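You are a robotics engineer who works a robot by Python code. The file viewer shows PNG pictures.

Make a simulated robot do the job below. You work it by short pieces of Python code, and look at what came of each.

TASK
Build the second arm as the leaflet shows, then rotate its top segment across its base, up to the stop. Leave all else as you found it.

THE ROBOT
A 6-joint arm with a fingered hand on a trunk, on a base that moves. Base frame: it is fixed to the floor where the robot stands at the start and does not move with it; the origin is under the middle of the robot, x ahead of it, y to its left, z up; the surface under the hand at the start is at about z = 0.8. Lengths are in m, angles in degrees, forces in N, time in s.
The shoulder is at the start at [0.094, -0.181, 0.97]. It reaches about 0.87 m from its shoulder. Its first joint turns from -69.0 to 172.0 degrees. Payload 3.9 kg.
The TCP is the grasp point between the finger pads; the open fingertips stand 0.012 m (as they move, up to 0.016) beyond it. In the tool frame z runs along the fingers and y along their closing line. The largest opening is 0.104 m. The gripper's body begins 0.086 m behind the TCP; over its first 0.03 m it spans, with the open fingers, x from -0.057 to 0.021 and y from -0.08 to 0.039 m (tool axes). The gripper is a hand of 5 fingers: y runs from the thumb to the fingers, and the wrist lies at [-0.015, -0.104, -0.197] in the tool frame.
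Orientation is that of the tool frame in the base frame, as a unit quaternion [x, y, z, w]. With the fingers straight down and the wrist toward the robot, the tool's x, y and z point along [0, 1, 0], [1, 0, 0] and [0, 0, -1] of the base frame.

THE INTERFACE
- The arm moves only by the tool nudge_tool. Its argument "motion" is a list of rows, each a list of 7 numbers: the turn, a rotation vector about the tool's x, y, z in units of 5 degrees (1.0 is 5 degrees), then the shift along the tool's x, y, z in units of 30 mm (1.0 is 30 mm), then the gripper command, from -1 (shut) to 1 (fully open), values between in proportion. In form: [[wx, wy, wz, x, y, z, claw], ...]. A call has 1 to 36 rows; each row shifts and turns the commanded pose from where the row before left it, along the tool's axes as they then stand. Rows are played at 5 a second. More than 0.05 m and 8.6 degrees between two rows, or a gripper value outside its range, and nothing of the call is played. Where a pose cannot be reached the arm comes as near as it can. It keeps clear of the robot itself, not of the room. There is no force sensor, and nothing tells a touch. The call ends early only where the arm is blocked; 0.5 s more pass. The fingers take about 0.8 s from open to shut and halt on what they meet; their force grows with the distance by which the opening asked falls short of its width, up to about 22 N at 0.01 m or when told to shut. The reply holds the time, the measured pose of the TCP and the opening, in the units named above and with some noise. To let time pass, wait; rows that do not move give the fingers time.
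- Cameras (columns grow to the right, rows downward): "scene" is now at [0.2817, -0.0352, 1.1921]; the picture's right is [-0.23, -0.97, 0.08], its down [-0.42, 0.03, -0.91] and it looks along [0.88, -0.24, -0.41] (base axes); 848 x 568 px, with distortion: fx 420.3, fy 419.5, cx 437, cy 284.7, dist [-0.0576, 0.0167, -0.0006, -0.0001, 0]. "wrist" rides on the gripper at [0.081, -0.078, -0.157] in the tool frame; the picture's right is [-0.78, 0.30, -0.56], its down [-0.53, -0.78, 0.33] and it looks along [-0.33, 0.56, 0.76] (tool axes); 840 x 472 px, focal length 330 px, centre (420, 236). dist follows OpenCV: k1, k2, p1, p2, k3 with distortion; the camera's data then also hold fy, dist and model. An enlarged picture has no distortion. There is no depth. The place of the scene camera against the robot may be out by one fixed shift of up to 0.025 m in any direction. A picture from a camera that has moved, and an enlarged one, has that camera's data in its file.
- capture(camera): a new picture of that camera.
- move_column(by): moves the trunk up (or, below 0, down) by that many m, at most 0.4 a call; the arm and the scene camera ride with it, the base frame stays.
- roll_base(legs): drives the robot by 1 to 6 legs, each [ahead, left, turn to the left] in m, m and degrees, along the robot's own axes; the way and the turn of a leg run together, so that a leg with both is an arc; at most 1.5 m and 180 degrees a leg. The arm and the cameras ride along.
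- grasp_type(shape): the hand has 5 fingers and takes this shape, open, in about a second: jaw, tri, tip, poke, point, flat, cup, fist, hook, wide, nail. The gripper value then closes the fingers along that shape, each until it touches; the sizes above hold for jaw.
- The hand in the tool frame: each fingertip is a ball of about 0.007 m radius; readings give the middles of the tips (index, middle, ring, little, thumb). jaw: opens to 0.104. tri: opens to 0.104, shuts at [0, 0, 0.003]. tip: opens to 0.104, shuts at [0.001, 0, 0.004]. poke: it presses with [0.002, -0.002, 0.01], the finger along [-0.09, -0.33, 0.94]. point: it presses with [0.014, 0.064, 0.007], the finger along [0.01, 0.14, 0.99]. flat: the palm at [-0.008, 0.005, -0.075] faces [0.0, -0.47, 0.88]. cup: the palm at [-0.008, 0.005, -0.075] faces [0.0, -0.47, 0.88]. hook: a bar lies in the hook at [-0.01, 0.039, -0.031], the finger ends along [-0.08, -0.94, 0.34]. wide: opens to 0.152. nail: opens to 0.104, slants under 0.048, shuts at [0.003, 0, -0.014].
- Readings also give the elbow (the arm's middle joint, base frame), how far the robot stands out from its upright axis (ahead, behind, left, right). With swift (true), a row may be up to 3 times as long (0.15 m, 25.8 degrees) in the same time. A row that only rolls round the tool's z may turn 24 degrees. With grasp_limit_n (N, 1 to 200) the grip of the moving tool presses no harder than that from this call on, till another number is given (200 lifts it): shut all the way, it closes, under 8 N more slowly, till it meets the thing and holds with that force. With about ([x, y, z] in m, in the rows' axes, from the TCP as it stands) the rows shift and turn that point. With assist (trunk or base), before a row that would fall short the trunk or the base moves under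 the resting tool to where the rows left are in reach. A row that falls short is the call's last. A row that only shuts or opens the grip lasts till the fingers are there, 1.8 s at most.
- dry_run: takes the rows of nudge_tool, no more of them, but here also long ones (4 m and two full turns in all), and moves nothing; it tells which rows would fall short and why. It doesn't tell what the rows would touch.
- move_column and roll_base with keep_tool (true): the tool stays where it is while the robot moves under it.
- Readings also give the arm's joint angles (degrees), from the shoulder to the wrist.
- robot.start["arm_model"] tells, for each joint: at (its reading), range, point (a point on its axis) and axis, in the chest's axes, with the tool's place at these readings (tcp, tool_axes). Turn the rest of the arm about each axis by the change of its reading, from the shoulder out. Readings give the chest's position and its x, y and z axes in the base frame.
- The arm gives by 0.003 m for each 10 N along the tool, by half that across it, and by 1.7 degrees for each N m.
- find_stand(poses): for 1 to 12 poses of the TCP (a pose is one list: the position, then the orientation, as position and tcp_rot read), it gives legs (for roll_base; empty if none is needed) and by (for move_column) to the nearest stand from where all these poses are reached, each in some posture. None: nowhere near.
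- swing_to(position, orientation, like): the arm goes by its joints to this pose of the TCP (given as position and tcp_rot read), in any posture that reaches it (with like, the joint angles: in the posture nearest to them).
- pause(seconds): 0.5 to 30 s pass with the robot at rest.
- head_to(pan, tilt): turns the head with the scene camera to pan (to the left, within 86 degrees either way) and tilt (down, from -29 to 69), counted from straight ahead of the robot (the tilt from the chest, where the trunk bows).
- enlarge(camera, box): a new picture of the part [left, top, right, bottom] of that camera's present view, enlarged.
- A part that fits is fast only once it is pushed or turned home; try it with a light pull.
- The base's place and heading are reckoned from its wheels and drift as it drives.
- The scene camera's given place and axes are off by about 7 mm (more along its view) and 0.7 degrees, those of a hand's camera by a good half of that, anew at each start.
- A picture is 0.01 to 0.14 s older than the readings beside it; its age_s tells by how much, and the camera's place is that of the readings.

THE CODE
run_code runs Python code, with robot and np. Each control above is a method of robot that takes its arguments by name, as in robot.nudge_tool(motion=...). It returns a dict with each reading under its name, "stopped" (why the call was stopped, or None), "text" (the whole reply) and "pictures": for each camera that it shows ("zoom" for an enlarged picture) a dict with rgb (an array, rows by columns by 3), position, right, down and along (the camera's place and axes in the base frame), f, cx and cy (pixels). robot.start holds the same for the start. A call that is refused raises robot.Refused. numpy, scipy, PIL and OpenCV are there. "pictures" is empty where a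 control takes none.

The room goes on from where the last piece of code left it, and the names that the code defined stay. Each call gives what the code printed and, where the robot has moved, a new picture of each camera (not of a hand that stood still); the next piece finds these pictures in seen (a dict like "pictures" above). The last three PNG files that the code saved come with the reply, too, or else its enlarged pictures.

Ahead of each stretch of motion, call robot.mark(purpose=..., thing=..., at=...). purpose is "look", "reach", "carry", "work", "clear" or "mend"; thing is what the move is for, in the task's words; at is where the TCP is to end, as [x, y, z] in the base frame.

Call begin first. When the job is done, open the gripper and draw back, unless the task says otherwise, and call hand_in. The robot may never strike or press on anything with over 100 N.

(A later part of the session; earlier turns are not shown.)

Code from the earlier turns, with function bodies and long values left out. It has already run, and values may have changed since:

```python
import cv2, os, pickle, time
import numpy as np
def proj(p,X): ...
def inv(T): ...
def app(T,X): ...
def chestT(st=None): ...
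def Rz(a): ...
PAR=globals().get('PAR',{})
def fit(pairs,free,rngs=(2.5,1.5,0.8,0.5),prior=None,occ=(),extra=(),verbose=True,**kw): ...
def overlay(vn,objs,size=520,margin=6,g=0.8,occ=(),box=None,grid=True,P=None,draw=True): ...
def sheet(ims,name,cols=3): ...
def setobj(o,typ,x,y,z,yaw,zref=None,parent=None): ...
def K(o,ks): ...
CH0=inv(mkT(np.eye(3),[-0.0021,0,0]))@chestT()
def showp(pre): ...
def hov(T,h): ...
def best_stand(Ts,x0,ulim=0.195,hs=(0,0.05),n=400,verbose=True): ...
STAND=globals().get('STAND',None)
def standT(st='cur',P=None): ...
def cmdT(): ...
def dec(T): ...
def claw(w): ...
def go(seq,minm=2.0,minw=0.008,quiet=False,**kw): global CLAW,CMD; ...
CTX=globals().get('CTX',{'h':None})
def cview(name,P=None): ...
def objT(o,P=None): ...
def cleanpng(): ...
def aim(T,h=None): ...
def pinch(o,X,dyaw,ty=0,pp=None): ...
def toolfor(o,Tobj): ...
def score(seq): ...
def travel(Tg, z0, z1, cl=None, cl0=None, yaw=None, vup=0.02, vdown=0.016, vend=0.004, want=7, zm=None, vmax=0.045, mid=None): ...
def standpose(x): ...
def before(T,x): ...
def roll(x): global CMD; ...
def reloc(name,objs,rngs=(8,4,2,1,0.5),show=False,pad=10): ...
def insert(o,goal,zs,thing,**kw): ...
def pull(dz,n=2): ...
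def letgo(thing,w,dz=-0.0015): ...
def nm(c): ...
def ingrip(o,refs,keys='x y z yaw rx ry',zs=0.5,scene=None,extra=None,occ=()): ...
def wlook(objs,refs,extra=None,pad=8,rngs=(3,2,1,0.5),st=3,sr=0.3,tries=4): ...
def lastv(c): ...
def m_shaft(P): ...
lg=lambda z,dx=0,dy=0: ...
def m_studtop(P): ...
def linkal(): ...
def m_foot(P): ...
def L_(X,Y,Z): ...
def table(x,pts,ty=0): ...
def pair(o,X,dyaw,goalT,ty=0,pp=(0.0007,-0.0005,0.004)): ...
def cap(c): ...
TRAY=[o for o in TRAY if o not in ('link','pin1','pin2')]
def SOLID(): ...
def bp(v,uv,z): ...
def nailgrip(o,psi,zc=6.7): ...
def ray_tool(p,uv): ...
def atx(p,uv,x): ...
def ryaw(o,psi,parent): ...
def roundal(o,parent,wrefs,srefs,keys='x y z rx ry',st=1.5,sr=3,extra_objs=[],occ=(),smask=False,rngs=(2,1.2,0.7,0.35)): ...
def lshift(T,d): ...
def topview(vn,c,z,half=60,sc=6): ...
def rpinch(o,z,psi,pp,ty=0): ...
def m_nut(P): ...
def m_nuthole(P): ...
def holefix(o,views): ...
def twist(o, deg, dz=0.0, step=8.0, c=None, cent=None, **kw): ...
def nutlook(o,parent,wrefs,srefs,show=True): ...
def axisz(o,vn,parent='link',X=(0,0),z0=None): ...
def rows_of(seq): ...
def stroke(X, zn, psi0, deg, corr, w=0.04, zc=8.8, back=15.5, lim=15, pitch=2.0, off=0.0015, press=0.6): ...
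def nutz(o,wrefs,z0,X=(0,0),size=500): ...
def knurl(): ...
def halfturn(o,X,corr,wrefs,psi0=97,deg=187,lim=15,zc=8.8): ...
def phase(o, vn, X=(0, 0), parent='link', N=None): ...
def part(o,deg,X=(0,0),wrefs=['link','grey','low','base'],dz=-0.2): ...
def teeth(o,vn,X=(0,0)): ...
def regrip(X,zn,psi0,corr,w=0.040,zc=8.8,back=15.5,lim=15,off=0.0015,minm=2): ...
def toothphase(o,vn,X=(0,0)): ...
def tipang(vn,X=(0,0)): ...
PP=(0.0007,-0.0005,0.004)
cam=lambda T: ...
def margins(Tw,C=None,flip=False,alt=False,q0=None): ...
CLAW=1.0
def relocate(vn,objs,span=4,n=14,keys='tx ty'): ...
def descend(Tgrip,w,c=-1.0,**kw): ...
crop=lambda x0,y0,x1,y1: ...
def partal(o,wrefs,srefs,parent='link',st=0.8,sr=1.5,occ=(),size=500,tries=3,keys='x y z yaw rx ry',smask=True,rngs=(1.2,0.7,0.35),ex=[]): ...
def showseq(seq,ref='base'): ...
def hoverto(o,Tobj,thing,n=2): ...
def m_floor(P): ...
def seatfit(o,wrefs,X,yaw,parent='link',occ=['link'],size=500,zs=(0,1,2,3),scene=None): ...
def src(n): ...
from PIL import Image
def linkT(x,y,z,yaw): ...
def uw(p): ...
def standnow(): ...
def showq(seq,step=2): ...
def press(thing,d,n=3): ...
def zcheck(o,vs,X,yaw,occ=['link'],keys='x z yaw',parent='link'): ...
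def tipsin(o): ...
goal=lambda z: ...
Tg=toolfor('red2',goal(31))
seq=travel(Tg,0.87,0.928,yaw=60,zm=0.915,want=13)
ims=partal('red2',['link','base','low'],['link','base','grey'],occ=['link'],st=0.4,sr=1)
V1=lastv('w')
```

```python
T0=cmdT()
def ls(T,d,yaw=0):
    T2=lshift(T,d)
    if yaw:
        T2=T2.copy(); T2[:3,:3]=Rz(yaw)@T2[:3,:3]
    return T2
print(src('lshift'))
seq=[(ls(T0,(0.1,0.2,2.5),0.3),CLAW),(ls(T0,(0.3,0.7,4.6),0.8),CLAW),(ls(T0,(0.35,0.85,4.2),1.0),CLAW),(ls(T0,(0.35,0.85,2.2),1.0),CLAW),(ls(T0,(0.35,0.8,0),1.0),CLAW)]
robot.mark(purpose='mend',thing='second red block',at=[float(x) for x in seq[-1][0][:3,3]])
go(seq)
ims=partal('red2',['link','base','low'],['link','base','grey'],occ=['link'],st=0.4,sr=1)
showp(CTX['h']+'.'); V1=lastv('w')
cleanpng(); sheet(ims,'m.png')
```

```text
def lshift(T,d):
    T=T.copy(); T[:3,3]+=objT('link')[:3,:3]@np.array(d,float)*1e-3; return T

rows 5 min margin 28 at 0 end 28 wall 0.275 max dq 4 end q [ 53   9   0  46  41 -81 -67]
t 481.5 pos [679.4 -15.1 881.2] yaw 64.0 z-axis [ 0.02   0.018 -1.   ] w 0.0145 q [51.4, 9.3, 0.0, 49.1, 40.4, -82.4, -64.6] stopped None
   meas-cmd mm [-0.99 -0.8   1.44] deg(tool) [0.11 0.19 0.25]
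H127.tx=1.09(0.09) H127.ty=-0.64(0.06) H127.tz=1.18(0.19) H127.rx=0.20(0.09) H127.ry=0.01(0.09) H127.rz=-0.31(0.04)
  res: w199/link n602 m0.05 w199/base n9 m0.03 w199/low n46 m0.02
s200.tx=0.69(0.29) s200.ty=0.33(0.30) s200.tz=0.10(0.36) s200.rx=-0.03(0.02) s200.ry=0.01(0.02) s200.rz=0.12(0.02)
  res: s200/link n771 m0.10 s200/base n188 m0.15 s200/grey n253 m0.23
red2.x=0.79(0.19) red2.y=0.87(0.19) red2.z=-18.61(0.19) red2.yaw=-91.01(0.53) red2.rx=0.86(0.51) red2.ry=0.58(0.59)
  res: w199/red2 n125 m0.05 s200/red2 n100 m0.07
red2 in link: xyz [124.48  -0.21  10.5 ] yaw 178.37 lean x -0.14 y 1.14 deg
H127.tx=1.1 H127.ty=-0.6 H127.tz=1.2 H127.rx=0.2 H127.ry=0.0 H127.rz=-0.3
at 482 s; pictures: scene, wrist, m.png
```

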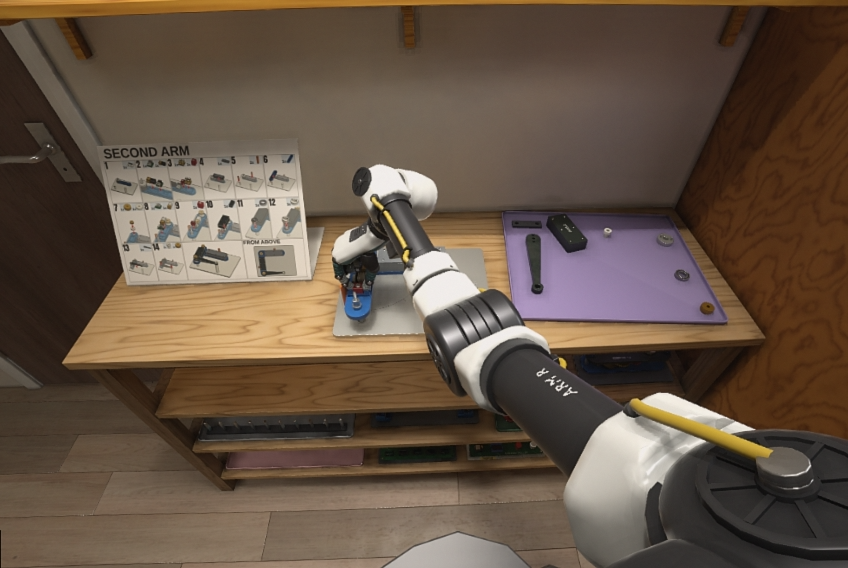

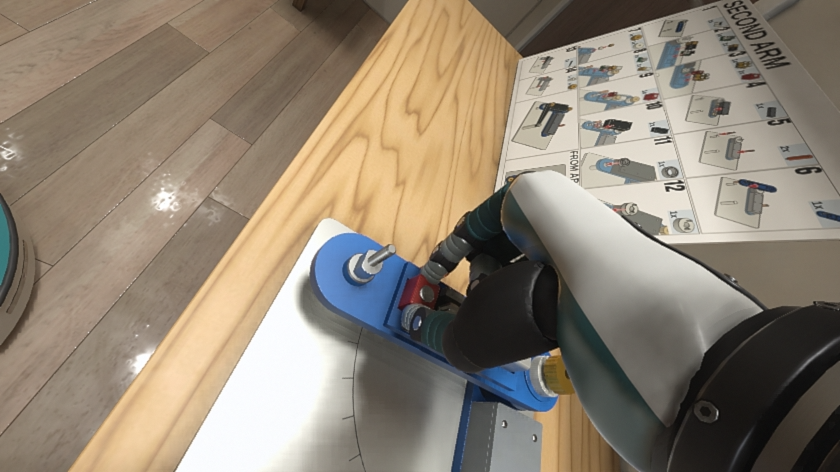

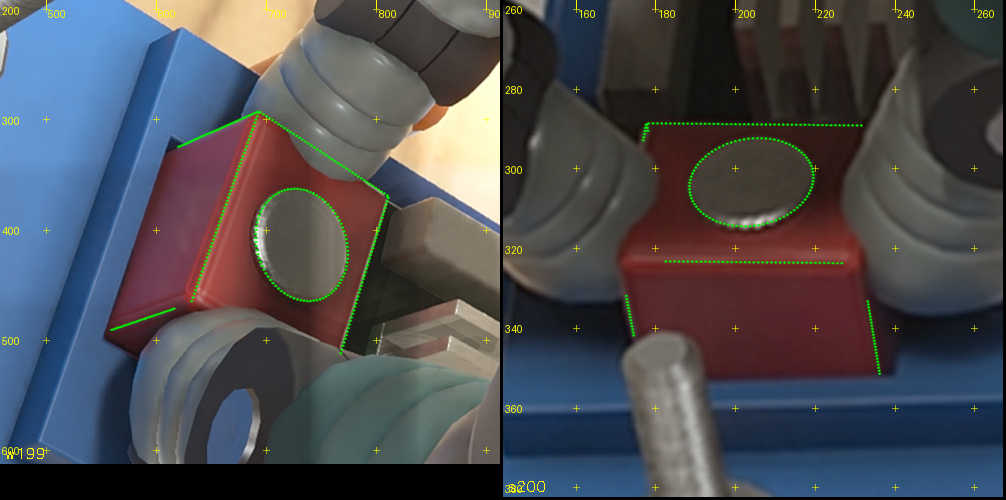

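```python
press('second red block',6)
ims=partal('red2',['link','base','low'],['link','base','grey'],occ=['link'],st=0.4,sr=1); V2=lastv('w')
showp(CTX['h']+'.')
robot.mark(purpose='work',thing='second red block',at=[float(x) for x in hov(cmdT(),0.0093)[:3,3]])
pull(9.3,3)
ims=partal('red2',['link','base','low'],['link','base','grey'],occ=['link'],st=0.4,sr=1); V3=lastv('w')
showp(CTX['h']+'.')
zcheck('red2',[V1,V2,V3],(124.6,0,10.1),180)
cleanpng(); sheet(ims,'m.png')
```

```text
rows 4 min margin 28 at 2 end 28 wall 0.275 max dq 4 end q [ 53   9   0  44  41 -80 -67]
t 482.4 pos [680.5 -13.8 880.9] yaw 64.2 z-axis [ 0.027  0.019 -0.999] w 0.0146 q [51.8, 9.3, 0.0, 47.8, 40.5, -81.7, -65.5] stopped None
   meas-cmd mm [0.1  0.5  7.14] deg(tool) [-0.08 -0.12  0.13]
H128.tx=1.23(0.09) H128.ty=-0.63(0.06) H128.tz=6.22(0.19) H128.rx=0.16(0.10) H128.ry=-0.23(0.09) H128.rz=-0.20(0.04)
  res: w201/link n598 m0.06 w201/base n4 m0.05 w201/low n46 m0.01
s202.tx=0.72(0.29) s202.ty=0.38(0.30) s202.tz=0.14(0.36) s202.rx=-0.03(0.02) s202.ry=0.01(0.02) s202.rz=0.13(0.02)
  res: s202/link n776 m0.10 s202/base n191 m0.16 s202/grey n243 m0.22
red2.x=0.88(0.19) red2.y=0.82(0.19) red2.z=-18.30(0.19) red2.yaw=-90.99(0.55) red2.rx=0.79(0.51) red2.ry=0.66(0.60)
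  res: w201/red2 n125 m0.04 s202/red2 n94 m0.07
red2 in link: xyz [124.25  -0.38   9.85] yaw 178.50 lean x 0.16 y 1.12 deg
H128.tx=1.2 H128.ty=-0.6 H128.tz=6.2 H128.rx=0.2 H128.ry=-0.2 H128.rz=-0.2
rows 4 min margin 28 at 0 end 28 wall 0.275 max dq 5 end q [ 53   9   0  45  41 -81 -67]
pull 9.3 mm: hand moved [ 0.5 -0.1  1.3] w 0.0144
H129.tx=1.00(0.09) H129.ty=-0.33(0.06) H129.tz=-2.05(0.19) H129.rx=0.02(0.11) H129.ry=0.03(0.10) H129.rz=-0.48(0.04)
  res: w203/link n609 m0.06 w203/base n10 m0.16 w203/low n45 m0.05
s204.tx=0.38(0.31) s204.ty=1.36(0.32) s204.tz=0.60(0.36) s204.rx=-0.03(0.02) s204.ry=0.04(0.02) s204.rz=0.14(0.02)
  res: s204/link n760 m0.15 s204/base n196 m0.31 s204/grey n246 m0.31
red2.x=0.54(0.20) red2.y=0.81(0.19) red2.z=-18.77(0.19) red2.yaw=-90.94(0.56) red2.rx=0.61(0.51) red2.ry=0.56(0.61)
  res: w203/red2 n117 m0.07 s204/red2 n98 m0.07
red2 in link: xyz [124.62  -0.15  10.4 ] yaw 178.27 lean x 0.17 y 0.99 deg
H129.tx=1.0 H129.ty=-0.3 H129.tz=-2.1 H129.rx=0.0 H129.ry=0.0 H129.rz=-0.5
w199 x=124.33 z=10.20 yaw=179.21
w201 x=124.40 z=9.89 yaw=179.33
w203 x=124.50 z=10.09 yaw=177.88
at 483 s; pictures: scene, wrist, m.png
```

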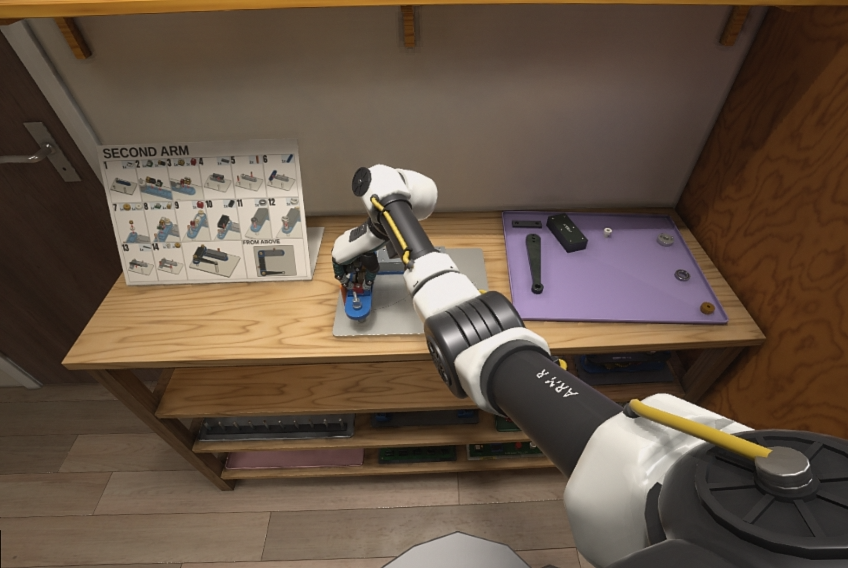

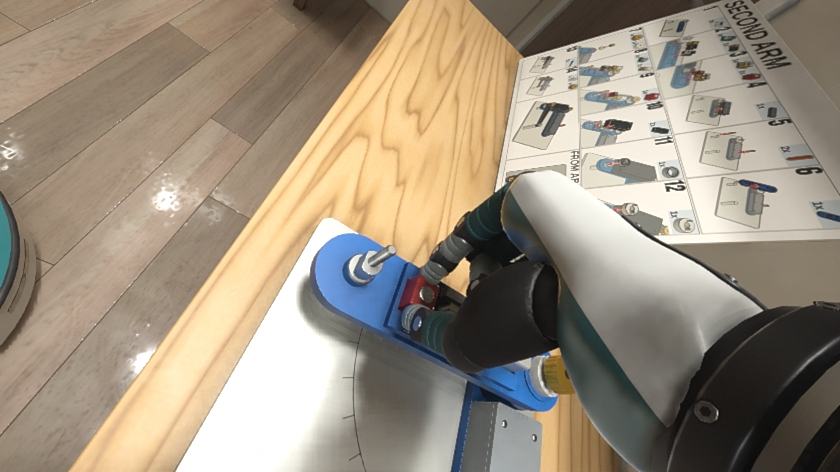

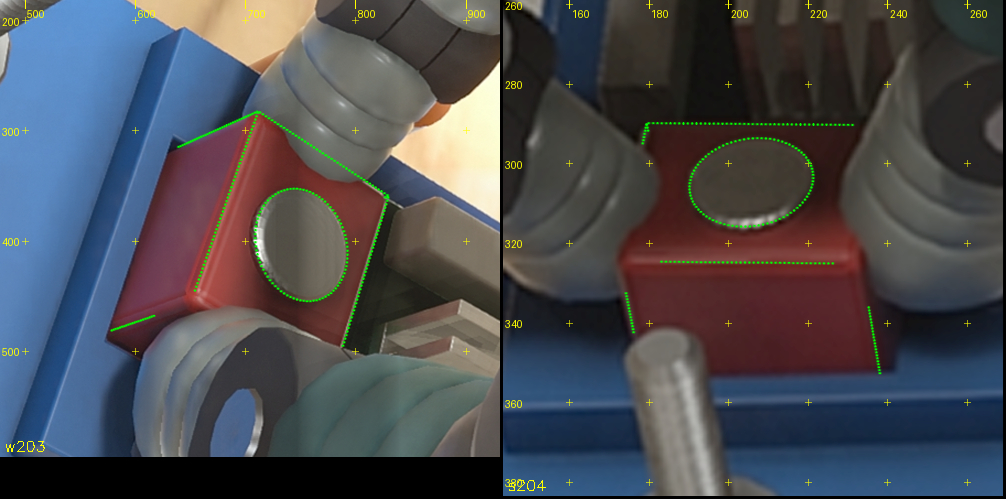

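```python
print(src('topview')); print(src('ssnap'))
for s in ['s190','s196','s200','s204']:
    cview(s); y0=PAR['link.yaw']
    ks=K(s,'tx ty tz rx ry rz'); old={k:PAR[k] for k in ks if k in PAR}
    if s=='s190':
        fit([(s,o) for o in('link','base','grey','low')],K(STAND,'tx ty rz')+['link.yaw'],rngs=(1,0.6,0.35),occ=SOLID(),verbose=False)
    else:
        fit([(s,o) for o in('link','base','grey')],ks+['link.yaw'],prior={k:(0,0.7 if k[-2]=='t' else 0.1) for k in ks},rngs=(1,0.6,0.35),occ=SOLID(),verbose=False)
    print(s,'link yaw %.2f'%PAR['link.yaw'],{k:round(float(PAR[k]),2) for k in old}); PAR['link.yaw']=y0; PAR.update(old)
showp(STAND+'.'); cview(V3)
```

```text
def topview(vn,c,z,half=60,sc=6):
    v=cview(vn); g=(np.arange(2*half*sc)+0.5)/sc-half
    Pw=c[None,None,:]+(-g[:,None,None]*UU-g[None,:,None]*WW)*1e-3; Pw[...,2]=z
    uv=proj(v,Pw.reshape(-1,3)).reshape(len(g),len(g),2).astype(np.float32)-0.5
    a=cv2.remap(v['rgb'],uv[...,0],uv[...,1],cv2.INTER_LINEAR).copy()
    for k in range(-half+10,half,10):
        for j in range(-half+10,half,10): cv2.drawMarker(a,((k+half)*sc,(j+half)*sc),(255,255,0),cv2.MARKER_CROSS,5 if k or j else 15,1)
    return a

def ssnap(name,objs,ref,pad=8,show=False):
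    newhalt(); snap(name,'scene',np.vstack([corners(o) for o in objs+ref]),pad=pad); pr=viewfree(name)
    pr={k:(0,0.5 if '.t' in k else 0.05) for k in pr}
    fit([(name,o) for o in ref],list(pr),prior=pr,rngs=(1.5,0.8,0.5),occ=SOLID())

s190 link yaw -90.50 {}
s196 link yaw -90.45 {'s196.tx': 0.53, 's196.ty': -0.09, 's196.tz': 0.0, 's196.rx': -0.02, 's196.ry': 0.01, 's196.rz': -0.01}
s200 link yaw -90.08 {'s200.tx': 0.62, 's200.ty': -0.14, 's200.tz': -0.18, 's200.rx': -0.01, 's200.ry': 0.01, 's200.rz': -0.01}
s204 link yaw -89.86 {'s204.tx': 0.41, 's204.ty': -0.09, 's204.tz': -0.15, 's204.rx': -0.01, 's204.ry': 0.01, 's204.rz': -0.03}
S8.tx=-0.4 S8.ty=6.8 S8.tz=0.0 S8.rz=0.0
at 483 s; pictures: none, as the robot has not moved
```

```python
def planeview(vn,o,X,half=20,sc=16):
    v=cview(vn); g=(np.arange(2*half*sc)+0.5)/sc-half
    P=np.stack([X[0]+g[:,None]+0*g[None,:],X[1]+g[None,:]+0*g[:,None],np.full((len(g),len(g)),X[2])],-1)*1e-3
    uv=proj(v,app(objT(o),P.reshape(-1,3))).reshape(len(g),len(g),2).astype(np.float32)-0.5
    return cv2.remap(v['rgb'],uv[...,0],uv[...,1],cv2.INTER_LINEAR).copy()
def relshift(vs,o,Xp,Xr,hp=7,hr=10):
    def sh(X,h):
        A=[cv2.cvtColor(planeview(v,o,X,h),cv2.COLOR_RGB2GRAY).astype(np.float32) for v in vs]; out=[]
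        for a in A[1:]:
            W=np.eye(2,3,dtype=np.float32); cc,W=cv2.findTransformECC(A[0],a,W,cv2.MOTION_TRANSLATION,(3,100,1e-6),None,5); out.append(W[::-1,2]/16)
        return np.array(out)
    a=sh(Xp,hp); b=sh(Xr,hr); print('part',a.round(2).tolist(),'ref',b.round(2).tolist(),'diff (link x,y mm)',(a-b).round(2).tolist())
    v=cview(vs[-1]); d=inv(objT(o))[:3,:3]@(app(objT(o),np.array(Xp)*1e-3)-np.array(v['position'])); print('1 mm up looks like',(d[:2]/-d[2]).round(2))
relshift([V2,V1,V3],'link',(124.6,0,29.2),(135,14,15.5),hp=6,hr=7)
ims=[Image.fromarray(planeview(v,'link',(124.6,0,29.2),20,10)) for v in (V1,V2,V3)]
cleanpng(); Image.fromarray(np.hstack([np.array(i) for i in ims])).save('m.png'); cview(V3)
```

```text
part [[-0.27000001072883606, -0.15000000596046448], [0.0, -0.05999999865889549]] ref [[-0.05999999865889549, 0.009999999776482582], [-0.07999999821186066, -0.009999999776482582]] diff (link x,y mm) [[-0.20999999344348907, -0.1599999964237213], [0.07999999821186066, -0.05000000074505806]]
1 mm up looks like [-0.58 -0.54]
at 483 s; pictures: m.png
```

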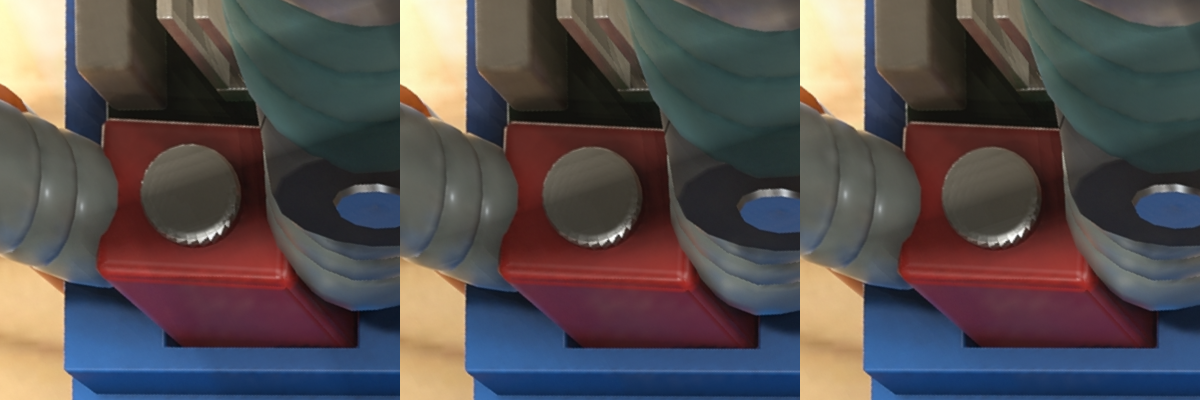

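```python
PAR['link.yaw']=-89.9
letgo('second red block',0.03,dz=-0.002)
setobj('red2','red',124.5,0,9.9,180,parent='link')
Pk=pair('black',(0,0,20),-90,linkT(82.8,0,9.8,0))
xs=best_stand(Pk,(0.151,0.203,15.6))
Th=hov(Pk[0],0.05); Tb=before(Th,xs); print(dec(Tb).round(3),uw(Tb[:3,3]),margins(np.array([Tb]),standT()@chestT())[1:3])
seq=travel(Tb,0.925,0.885,cl=claw(0.068),yaw=-110,want=13,zm=0.915)
showseq(seq); print(score(seq)); print(robot.dry_run(motion=rows_of(seq[:36]))['text'][:150])
x0=standnow()
for t in np.linspace(0,1,5):
    x=x0+(xs-x0)*t; T=standpose(x)@inv(standpose(xs))@Th; print(uw(T[:3,3]),(inv(objT('base'))@T)[:3,3].round(3),margins(np.array([T]),standpose(x)@CH0)[1:3])
```

```text
rows 1 min margin 28 at 0 end 28 wall 0.275 max dq 3 end q [ 52  10   0  47  41 -82 -66]
[ 0.148  0.215 14.412] [27. 28.]
[   0.367   -0.581    0.878 -110.143    0.       0.   ] [ 0.578 -0.371  0.878] (array([27.2901]), array([0.1082]))
bend [0. 0. 0. 0.]
[0, -125, 86]64 [2, -125, 105]63 [17, -126, 115]59 [42, -127, 114]53 [71, -129, 113]45 [100, -131, 112]37 [130, -133, 111]29 [159, -135, 110]21 [188, -137, 109]13 [218, -138, 108]6 [247, -140, 108]-2 [276, -142, 107]-10 [306, -144, 106]-18 [335, -146, 104]-26 [364, -148, 101]-34 [394, -149, 99]-42 [423, -151, 96]-50 [452, -153, 93]-58 [482, -155, 91]-66 [511, -157, 88]-73 [540, -159, 85]-81 [569, -160, 82]-89 [596, -162, 80]-96 [618, -163, 78]-102 [634, -164, 76]-107 [645, -165, 74]-109 [647, -165, 68]-110
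(np.float64(20.38740578897705), np.float64(0.10822385532075514), np.float64(9.975866191258888))
every row is in reach
fingertips at the last pose, as now bent (base frame): [[0.359, -0.61, 0.875], [0.36, -0.583, 0.934], [0.346, -0.573, 0.942], [0
[ 0.578 -0.371  0.878] [ 0.647 -0.165  0.068] (array([27.2873]), array([0.1082]))
[ 0.646 -0.33   0.878] [ 0.605 -0.097  0.068] (array([27.2873]), array([0.1506]))
[ 0.713 -0.287  0.878] [ 0.563 -0.031  0.068] (array([27.2873]), array([0.163]))
[ 0.779 -0.244  0.878] [0.519 0.035 0.068] (array([27.2873]), array([0.101]))
[ 0.844 -0.2    0.878] [0.475 0.099 0.068] (array([27.2873]), array([0.0404]))
at 484 s; pictures: scene, wrist
```

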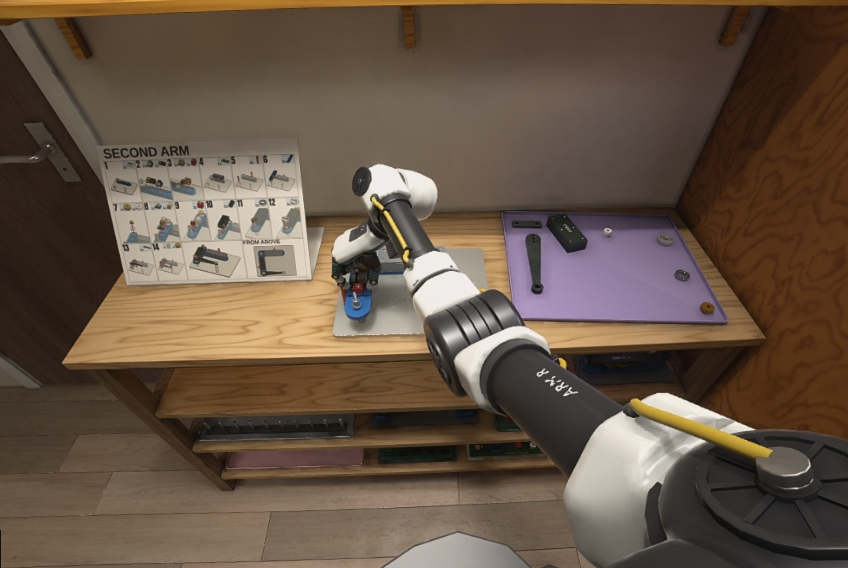

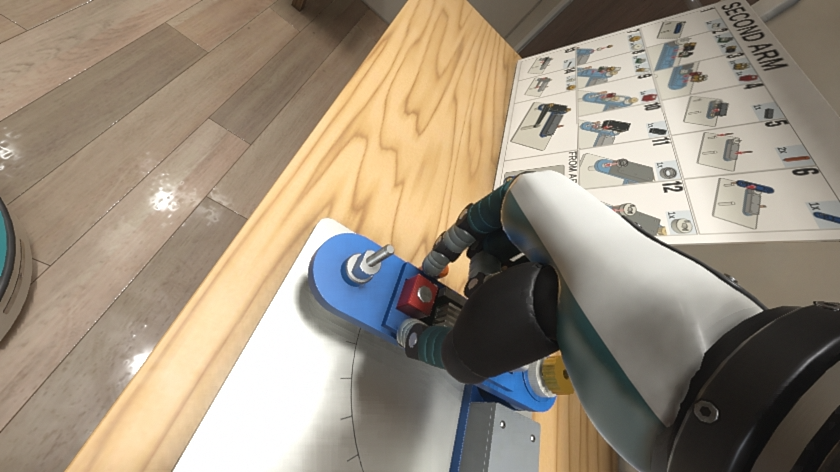

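```python
robot.mark(purpose='reach',thing='black cover',at=[float(x) for x in Pk[0][:3,3]])
go(seq)
roll(xs)
reloc(nm('s'),['base','low','grey','pin2','link'],show=True)
vn=wlook(['black'],['black','arm','bush'],st=4)
sheet([overlay(vn,['black','arm','bush'],size=900)],'m.png')
```

```text
rows 27 min margin 20 at 19 end 27 wall 0.108 max dq 10 end q [  8  58   0  59  21 -82  95]
t 490.1 pos [ 367.3 -581.8  879.9] yaw -109.9 z-axis [-0.003  0.009 -1.   ] w 0.0683 q [5.7, 59.3, 0.0, 61.9, 23.0, -82.7, 96.2] stopped None
   meas-cmd mm [ 0.56 -0.53  1.89] deg(tool) [ 0.41 -0.31 -0.26]
leg [ 0.189 -0.056  9.57 ] asked [0.226 0.125] 14.4 got [0.2202, 0.128, 14.5] None
getcmd n 60 rms 0.40 vs tracked mm [-0.79  0.79  0.23] deg [-0.08  0.12 -0.11] reading-cmd [ 0.79 -0.79 -0.23]
t 492.4 pos [ 677.1 -538.9  878.9] yaw -100.5 z-axis [-0.003  0.006 -1.   ] w 0.0683 q [5.7, 59.3, 0.0, 61.9, 23.0, -82.7, 96.3] stopped None
S9.tx=3.32(0.05) S9.ty=6.91(0.03) S9.rz=0.23(0.01)
  res: s205/base n441 m0.09 s205/low n173 m0.08 s205/grey n484 m0.20 s205/pin2 n151 m0.21 s205/link n1152 m0.13
H130.tx=0.94(0.11) H130.ty=-1.67(0.12) H130.tz=-0.23(0.15) H130.rx=-0.01(0.11) H130.ry=0.16(0.11) H130.rz=-0.02(0.04)
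  res: w206/black n373 m0.03 w206/arm n185 m0.13 w206/bush n53 m0.08
at 492 s; pictures: scene, wrist, reloc.png, m.png
```

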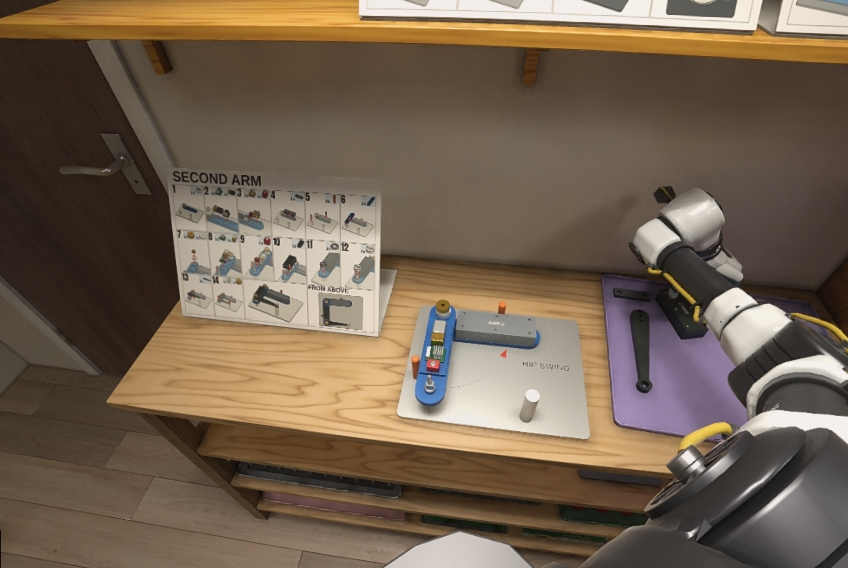

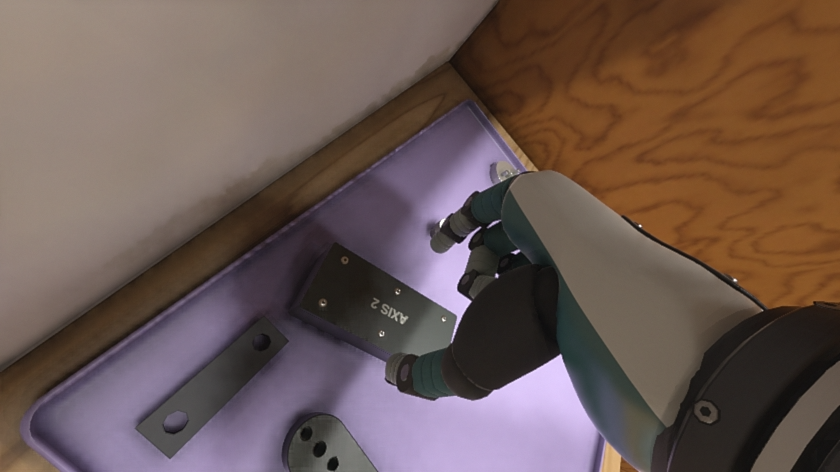

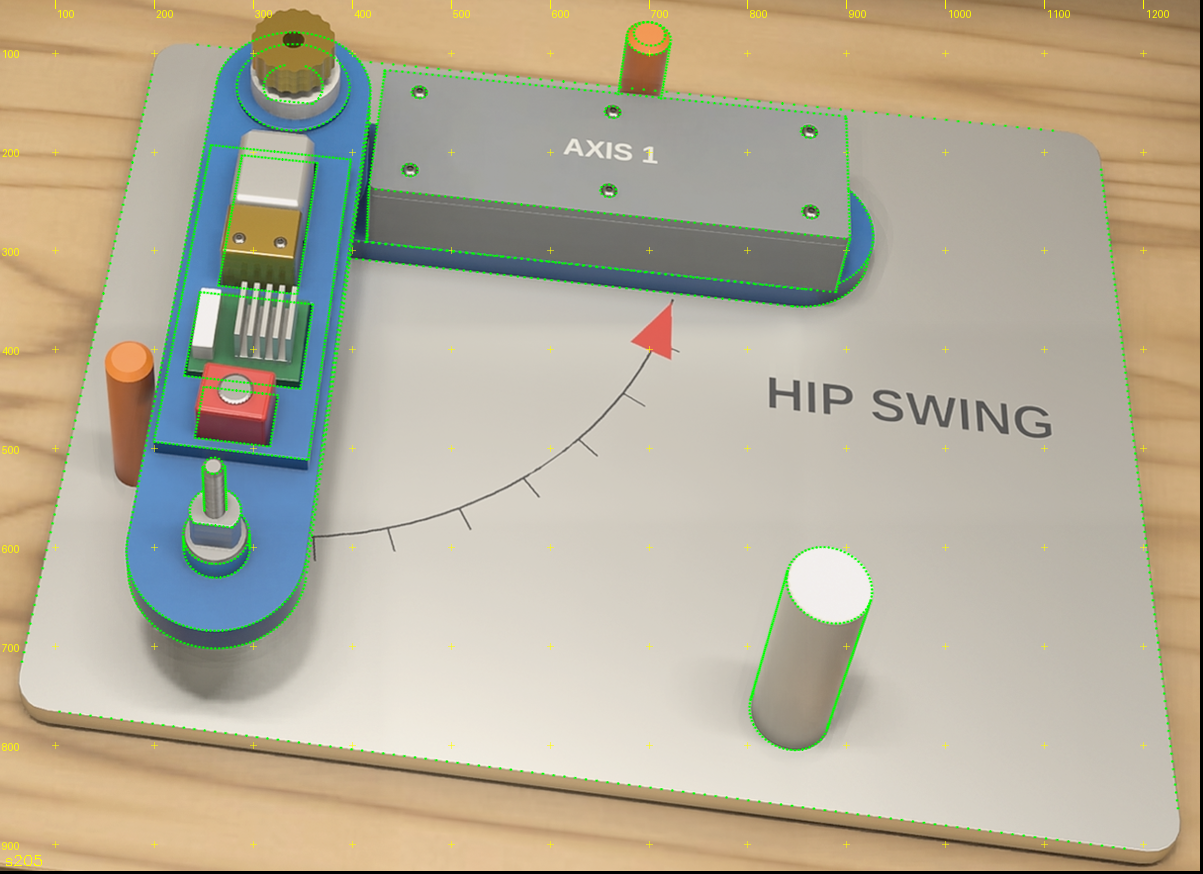

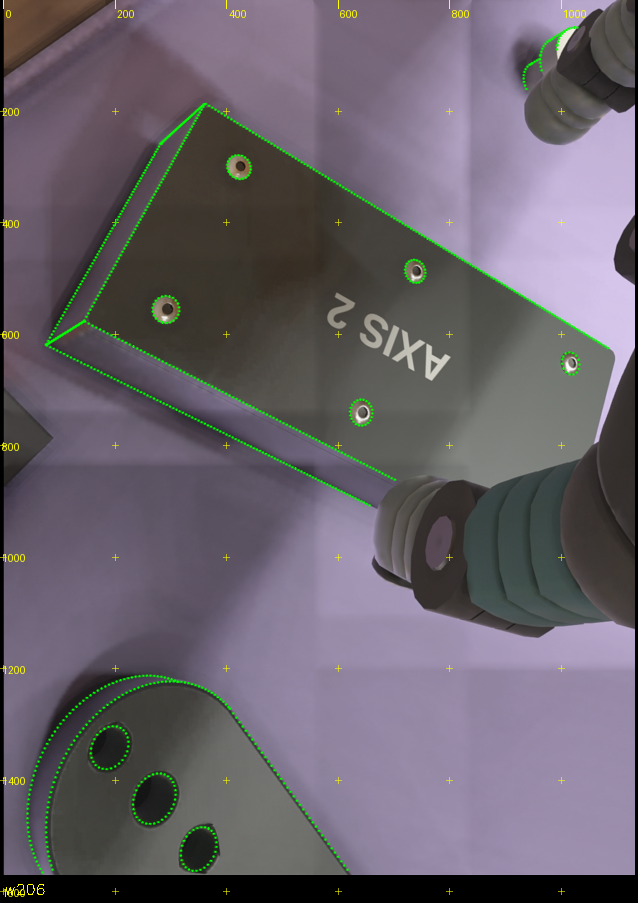

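```python
cview(vn)
Tg=pinch('black',(0,0,20),-90,0,PP)
robot.mark(purpose='reach',thing='black cover',at=[float(x) for x in Tg[:3,3]])
descend(Tg,0.064)
ims=ingrip('black',['arm','bush'])
cleanpng(); sheet(ims,'m.png'); tipsin('black')
```

```text
rows 7 min margin 28 at 0 end 29 wall 0.041 max dq 4 end q [ 13  51   0  49  14 -75  93]
t 495.7 pos [ 678.4 -536.4  828.1] yaw -100.7 z-axis [ 0.005  0.006 -1.   ] w 0.0388 q [11.1, 52.4, 0.0, 51.8, 15.3, -75.9, 94.5] stopped None
   meas-cmd mm [-0.18  0.59 -0.14] deg(tool) [0.32 0.04 0.13]
tips [-0.0009, 0.026, 0.0038] [0.0, -0.0323, 0.0039]
H131.tx=0.01(0.21) H131.ty=-1.38(0.08) H131.tz=-0.03(0.52) H131.rx=0.02(0.23) H131.ry=0.01(0.26) H131.rz=-0.08(0.09)
  res: w207/arm n135 m0.07 w207/bush n55 m0.05
black.x=679.76(0.10) black.y=-536.22(0.17) black.z=0.03(0.24) black.yaw=-11.58(0.12) black.rx=-0.56(0.24) black.ry=0.10(0.16)
  res: w207/black n319 m0.02
black.x=-2.3 black.y=0.7 black.z=-24.2 black.yaw=89.1 black.rx=-0.1 black.ry=-0.6
[[-1.2, -28.5, 20.1], [-9.8, 1.4, 77.3], [-1.3, 29.8, 20.6]]
at 496 s; pictures: scene, wrist, m.png
```

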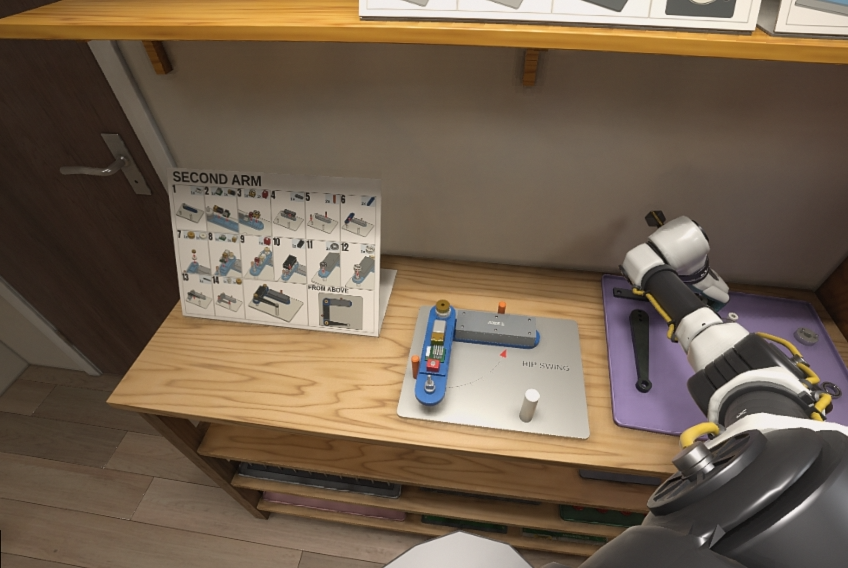

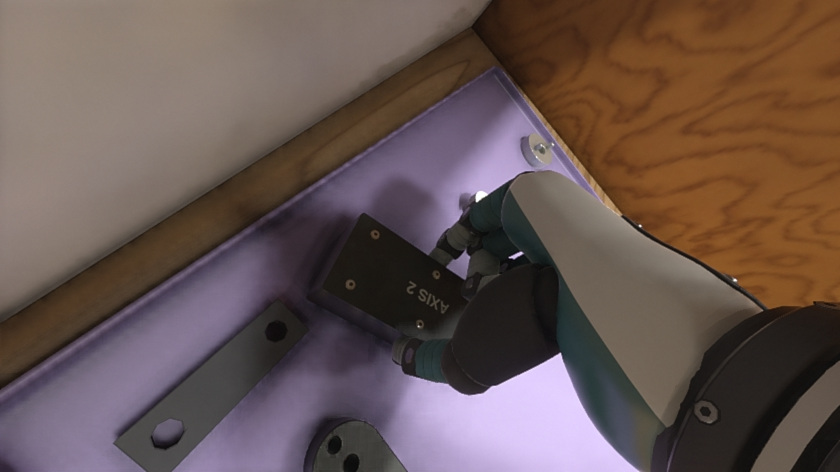

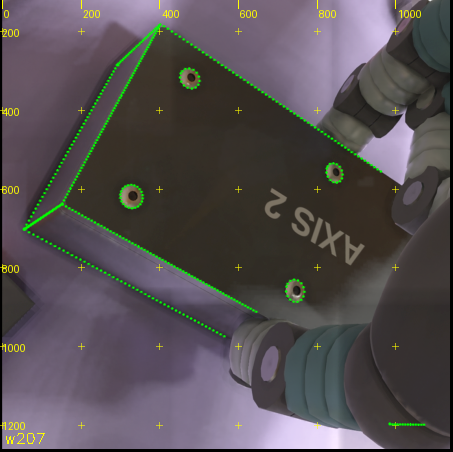

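```python
TRAY.remove('black')
goal=lambda z:linkT(82.8,0,z,0)
Tg=toolfor('black',goal(37))
seq=travel(Tg,0.875,0.928,yaw=65,zm=0.915,want=13)
showseq(seq); print(score(seq)); print(robot.dry_run(motion=rows_of(seq[:36]))['text'][:150])
```

```text
bend [0.07  0.051 0.    4.876]
[474, 97, 33]-101 [472, 97, 53]-100 [459, 95, 67]-97 [436, 92, 70]-90 [408, 87, 74]-82 [379, 83, 77]-74 [351, 79, 81]-66 [322, 74, 84]-58 [294, 70, 88]-50 [265, 65, 92]-42 [236, 61, 95]-34 [208, 57, 99]-26 [179, 52, 103]-18 [155, 45, 105]-10 [138, 32, 107]-2 [121, 18, 108]6 [105, 5, 110]14 [88, -8, 111]22 [72, -22, 112]30 [55, -35, 114]38 [39, -49, 115]46 [24, -61, 116]53 [12, -70, 117]59 [3, -78, 117]63 [-3, -82, 111]66 [-3, -82, 103]66
(np.float64(13.28740061081388), np.float64(0.042384046003962526), np.float64(10.112596522741342))
every row is in reach
fingertips at the last pose, as now bent (base frame): [[0.731, -0.013, 0.909], [0.726, -0.044, 0.966], [0.739, -0.053, 0.974],
at 496 s; pictures: scene, wrist
```

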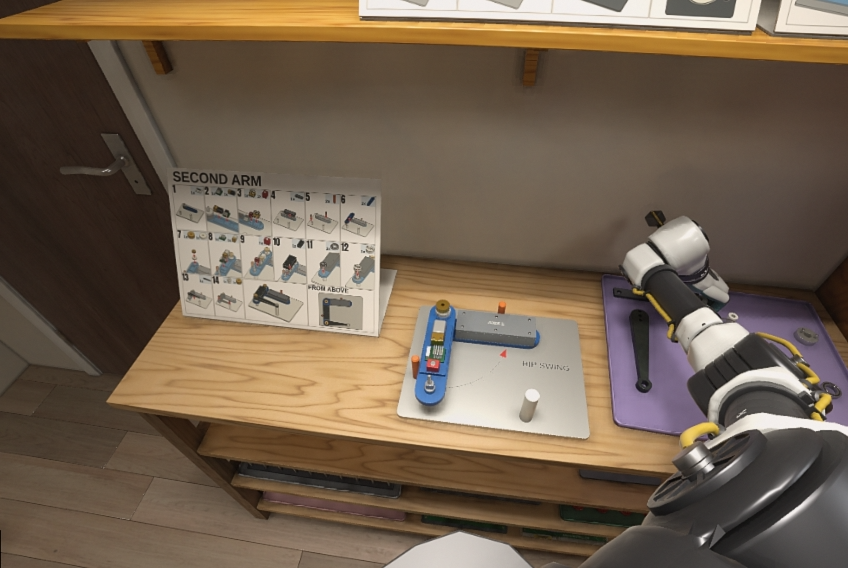

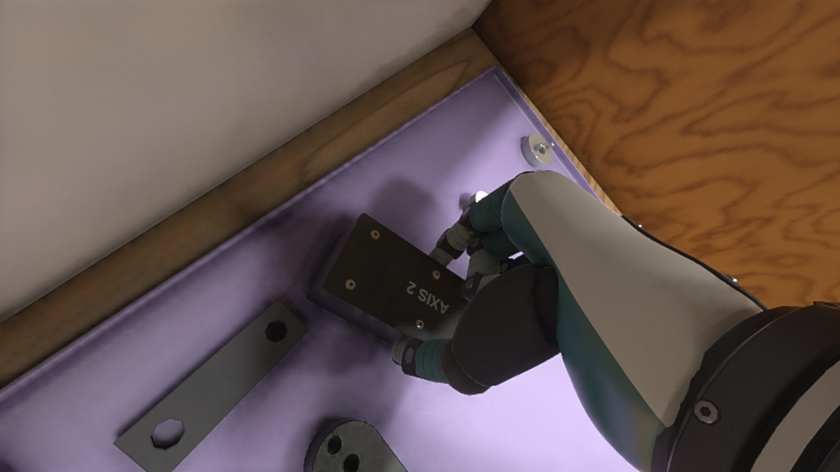

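```python
robot.mark(purpose='carry',thing='black cover',at=[float(x) for x in Tg[:3,3]])
go(seq)
ims=partal('black',['link','base','low','grey'],['link','base','grey'],occ=['link'],st=1,sr=3,rngs=(2,1.2,0.7,0.35),size=650)
showp(CTX['h']+'.'); showp('black.'); tipsin('black')
cleanpng(); sheet(ims,'m.png')
```

```text
rows 26 min margin 13 at 7 end 27 wall 0.042 max dq 10 end q [ 11  33   0 112  59 -88 -32]
t 502.1 pos [720.3 -29.1 915.6] yaw 65.5 z-axis [-0.006 -0.009 -1.   ] w 0.0378 q [10.3, 34.0, 0.0, 113.6, 59.3, -87.8, -31.3] stopped None
   meas-cmd mm [-0.53  0.52  2.6 ] deg(tool) [-0.02 -0.04  0.12]
H132.tx=1.27(0.07) H132.ty=-2.24(0.10) H132.tz=0.22(0.15) H132.rx=0.28(0.08) H132.ry=-0.27(0.08) H132.rz=-0.03(0.04)
  res: w208/link n537 m0.05 w208/base n33 m0.14 w208/low n43 m0.11 w208/grey n138 m0.04
s209.tx=0.47(0.25) s209.ty=-0.74(0.27) s209.tz=-0.64(0.25) s209.rx=-0.02(0.02) s209.ry=-0.03(0.02) s209.rz=0.04(0.02)
  res: s209/link n665 m0.09 s209/base n374 m0.15 s209/grey n352 m0.13
black.x=-1.91(0.07) black.y=-0.25(0.07) black.z=-24.16(0.13) black.yaw=90.37(0.06) black.rx=-1.20(0.11) black.ry=0.01(0.15)
  res: w208/black n302 m0.04 s209/black n417 m0.08
black in link: xyz [79.7   0.93 37.21] yaw 1.29 lean x 1.19 y -0.26 deg
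H132.tx=1.3 H132.ty=-2.2 H132.tz=0.2 H132.rx=0.3 H132.ry=-0.3 H132.rz=-0.0
black.x=-1.9 black.y=-0.2 black.z=-24.2 black.yaw=90.4 black.rx=-1.2 black.ry=0.0
[[-1.3, -27.9, 20.4], [-10.2, 0.5, 83.1], [-1.2, 28.7, 20.7]]
at 502 s; pictures: scene, wrist, m.png
```

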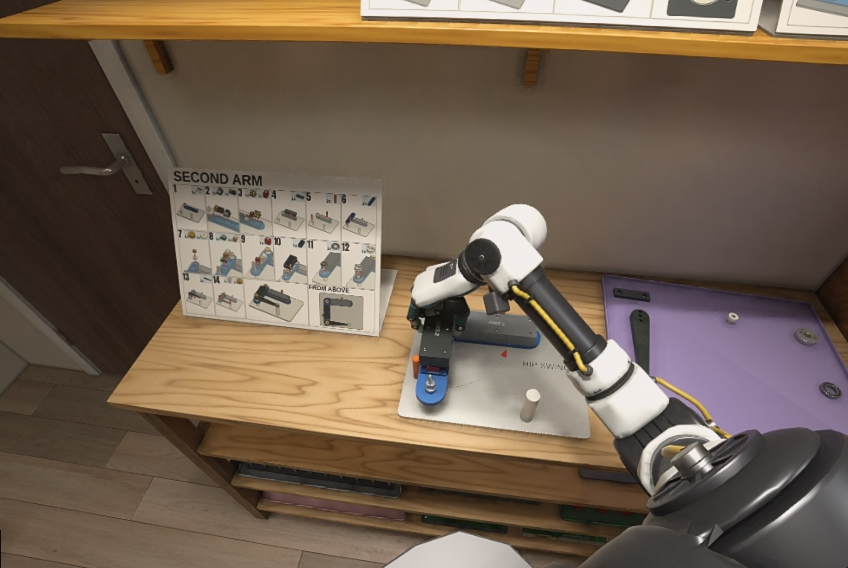

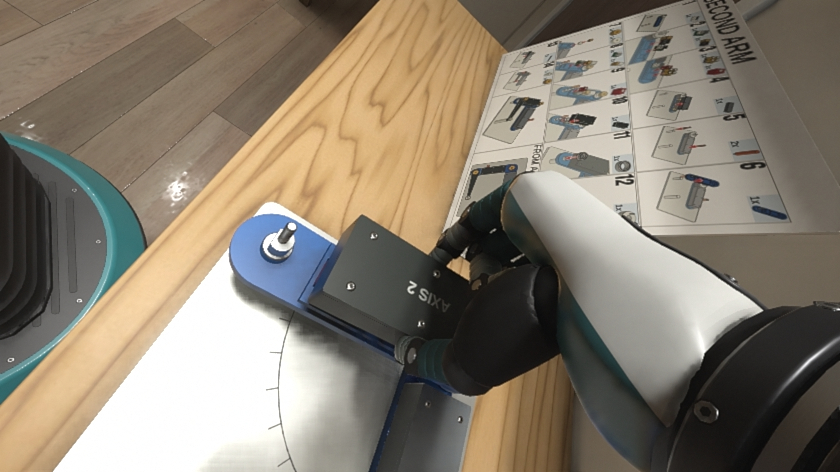

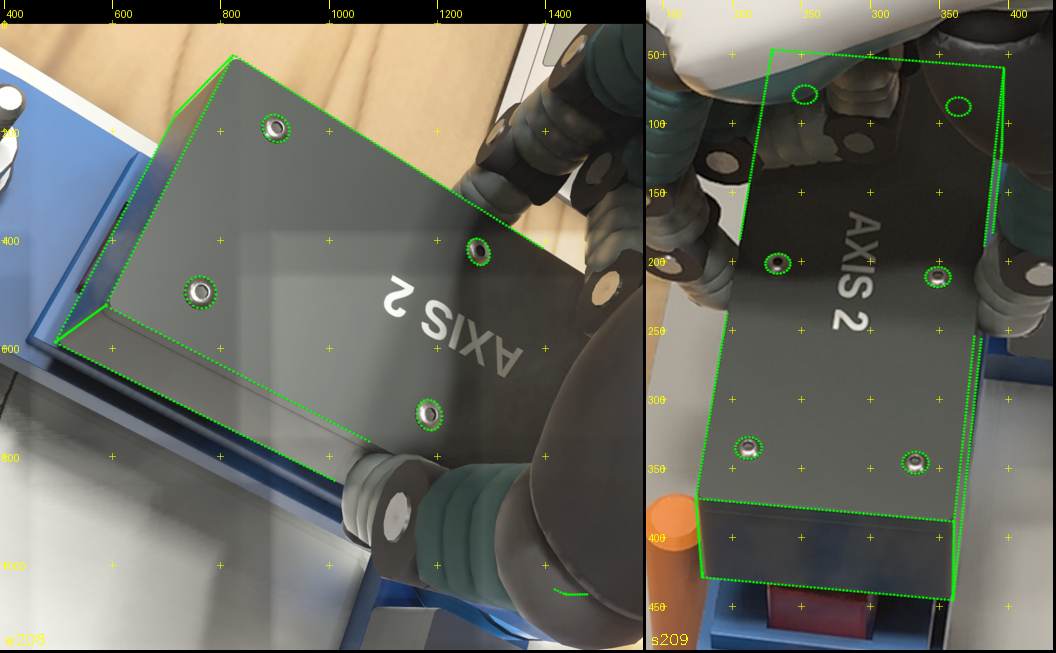

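```python
TT=lambda z:aim(toolfor('black',goal(z)))
robot.mark(purpose='carry',thing='black cover',at=[float(x) for x in TT(18.5)[:3,3]])
go([(TT(z),CLAW) for z in (35,30,23.5,18.5)])
ims=partal('black',['link','base','low','grey'],['link','base','grey'],occ=['link'],st=0.4,sr=1,size=650)
showp(CTX['h']+'.')
cleanpng(); sheet(ims,'m.png')
```

```text
rows 4 min margin 28 at 0 end 29 wall 0.143 max dq 1 end q [ 10  32   0 111  58 -86 -33]
t 503.4 pos [719.6 -28.6 895.2] yaw 64.5 z-axis [-0.023 -0.001 -1.   ] w 0.0378 q [9.4, 32.1, 0.0, 111.6, 57.7, -86.8, -32.4] stopped None
   meas-cmd mm [ 0.73 -0.8   0.91] deg(tool) [ 0.26 -0.17 -0.11]
H133.tx=1.56(0.05) H133.ty=-2.79(0.08) H133.tz=0.04(0.14) H133.rx=-0.03(0.08) H133.ry=-0.30(0.08) H133.rz=0.24(0.04)
  res: w210/link n478 m0.05 w210/base n27 m0.11 w210/low n36 m0.14 w210/grey n139 m0.07
s211.tx=0.49(0.26) s211.ty=-0.53(0.28) s211.tz=-0.52(0.26) s211.rx=-0.02(0.02) s211.ry=-0.01(0.02) s211.rz=0.04(0.02)
  res: s211/link n625 m0.12 s211/base n351 m0.12 s211/grey n260 m0.14
black.x=-1.93(0.08) black.y=-0.27(0.07) black.z=-24.15(0.12) black.yaw=90.44(0.07) black.rx=-1.23(0.11) black.ry=0.15(0.16)
  res: w210/black n336 m0.04 s211/black n412 m0.08
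black in link: xyz [82.19  0.51 18.34] yaw 0.33 lean x 0.19 y -0.41 deg
H133.tx=1.6 H133.ty=-2.8 H133.tz=0.0 H133.rx=-0.0 H133.ry=-0.3 H133.rz=0.2
at 503 s; pictures: scene, wrist, m.png
```

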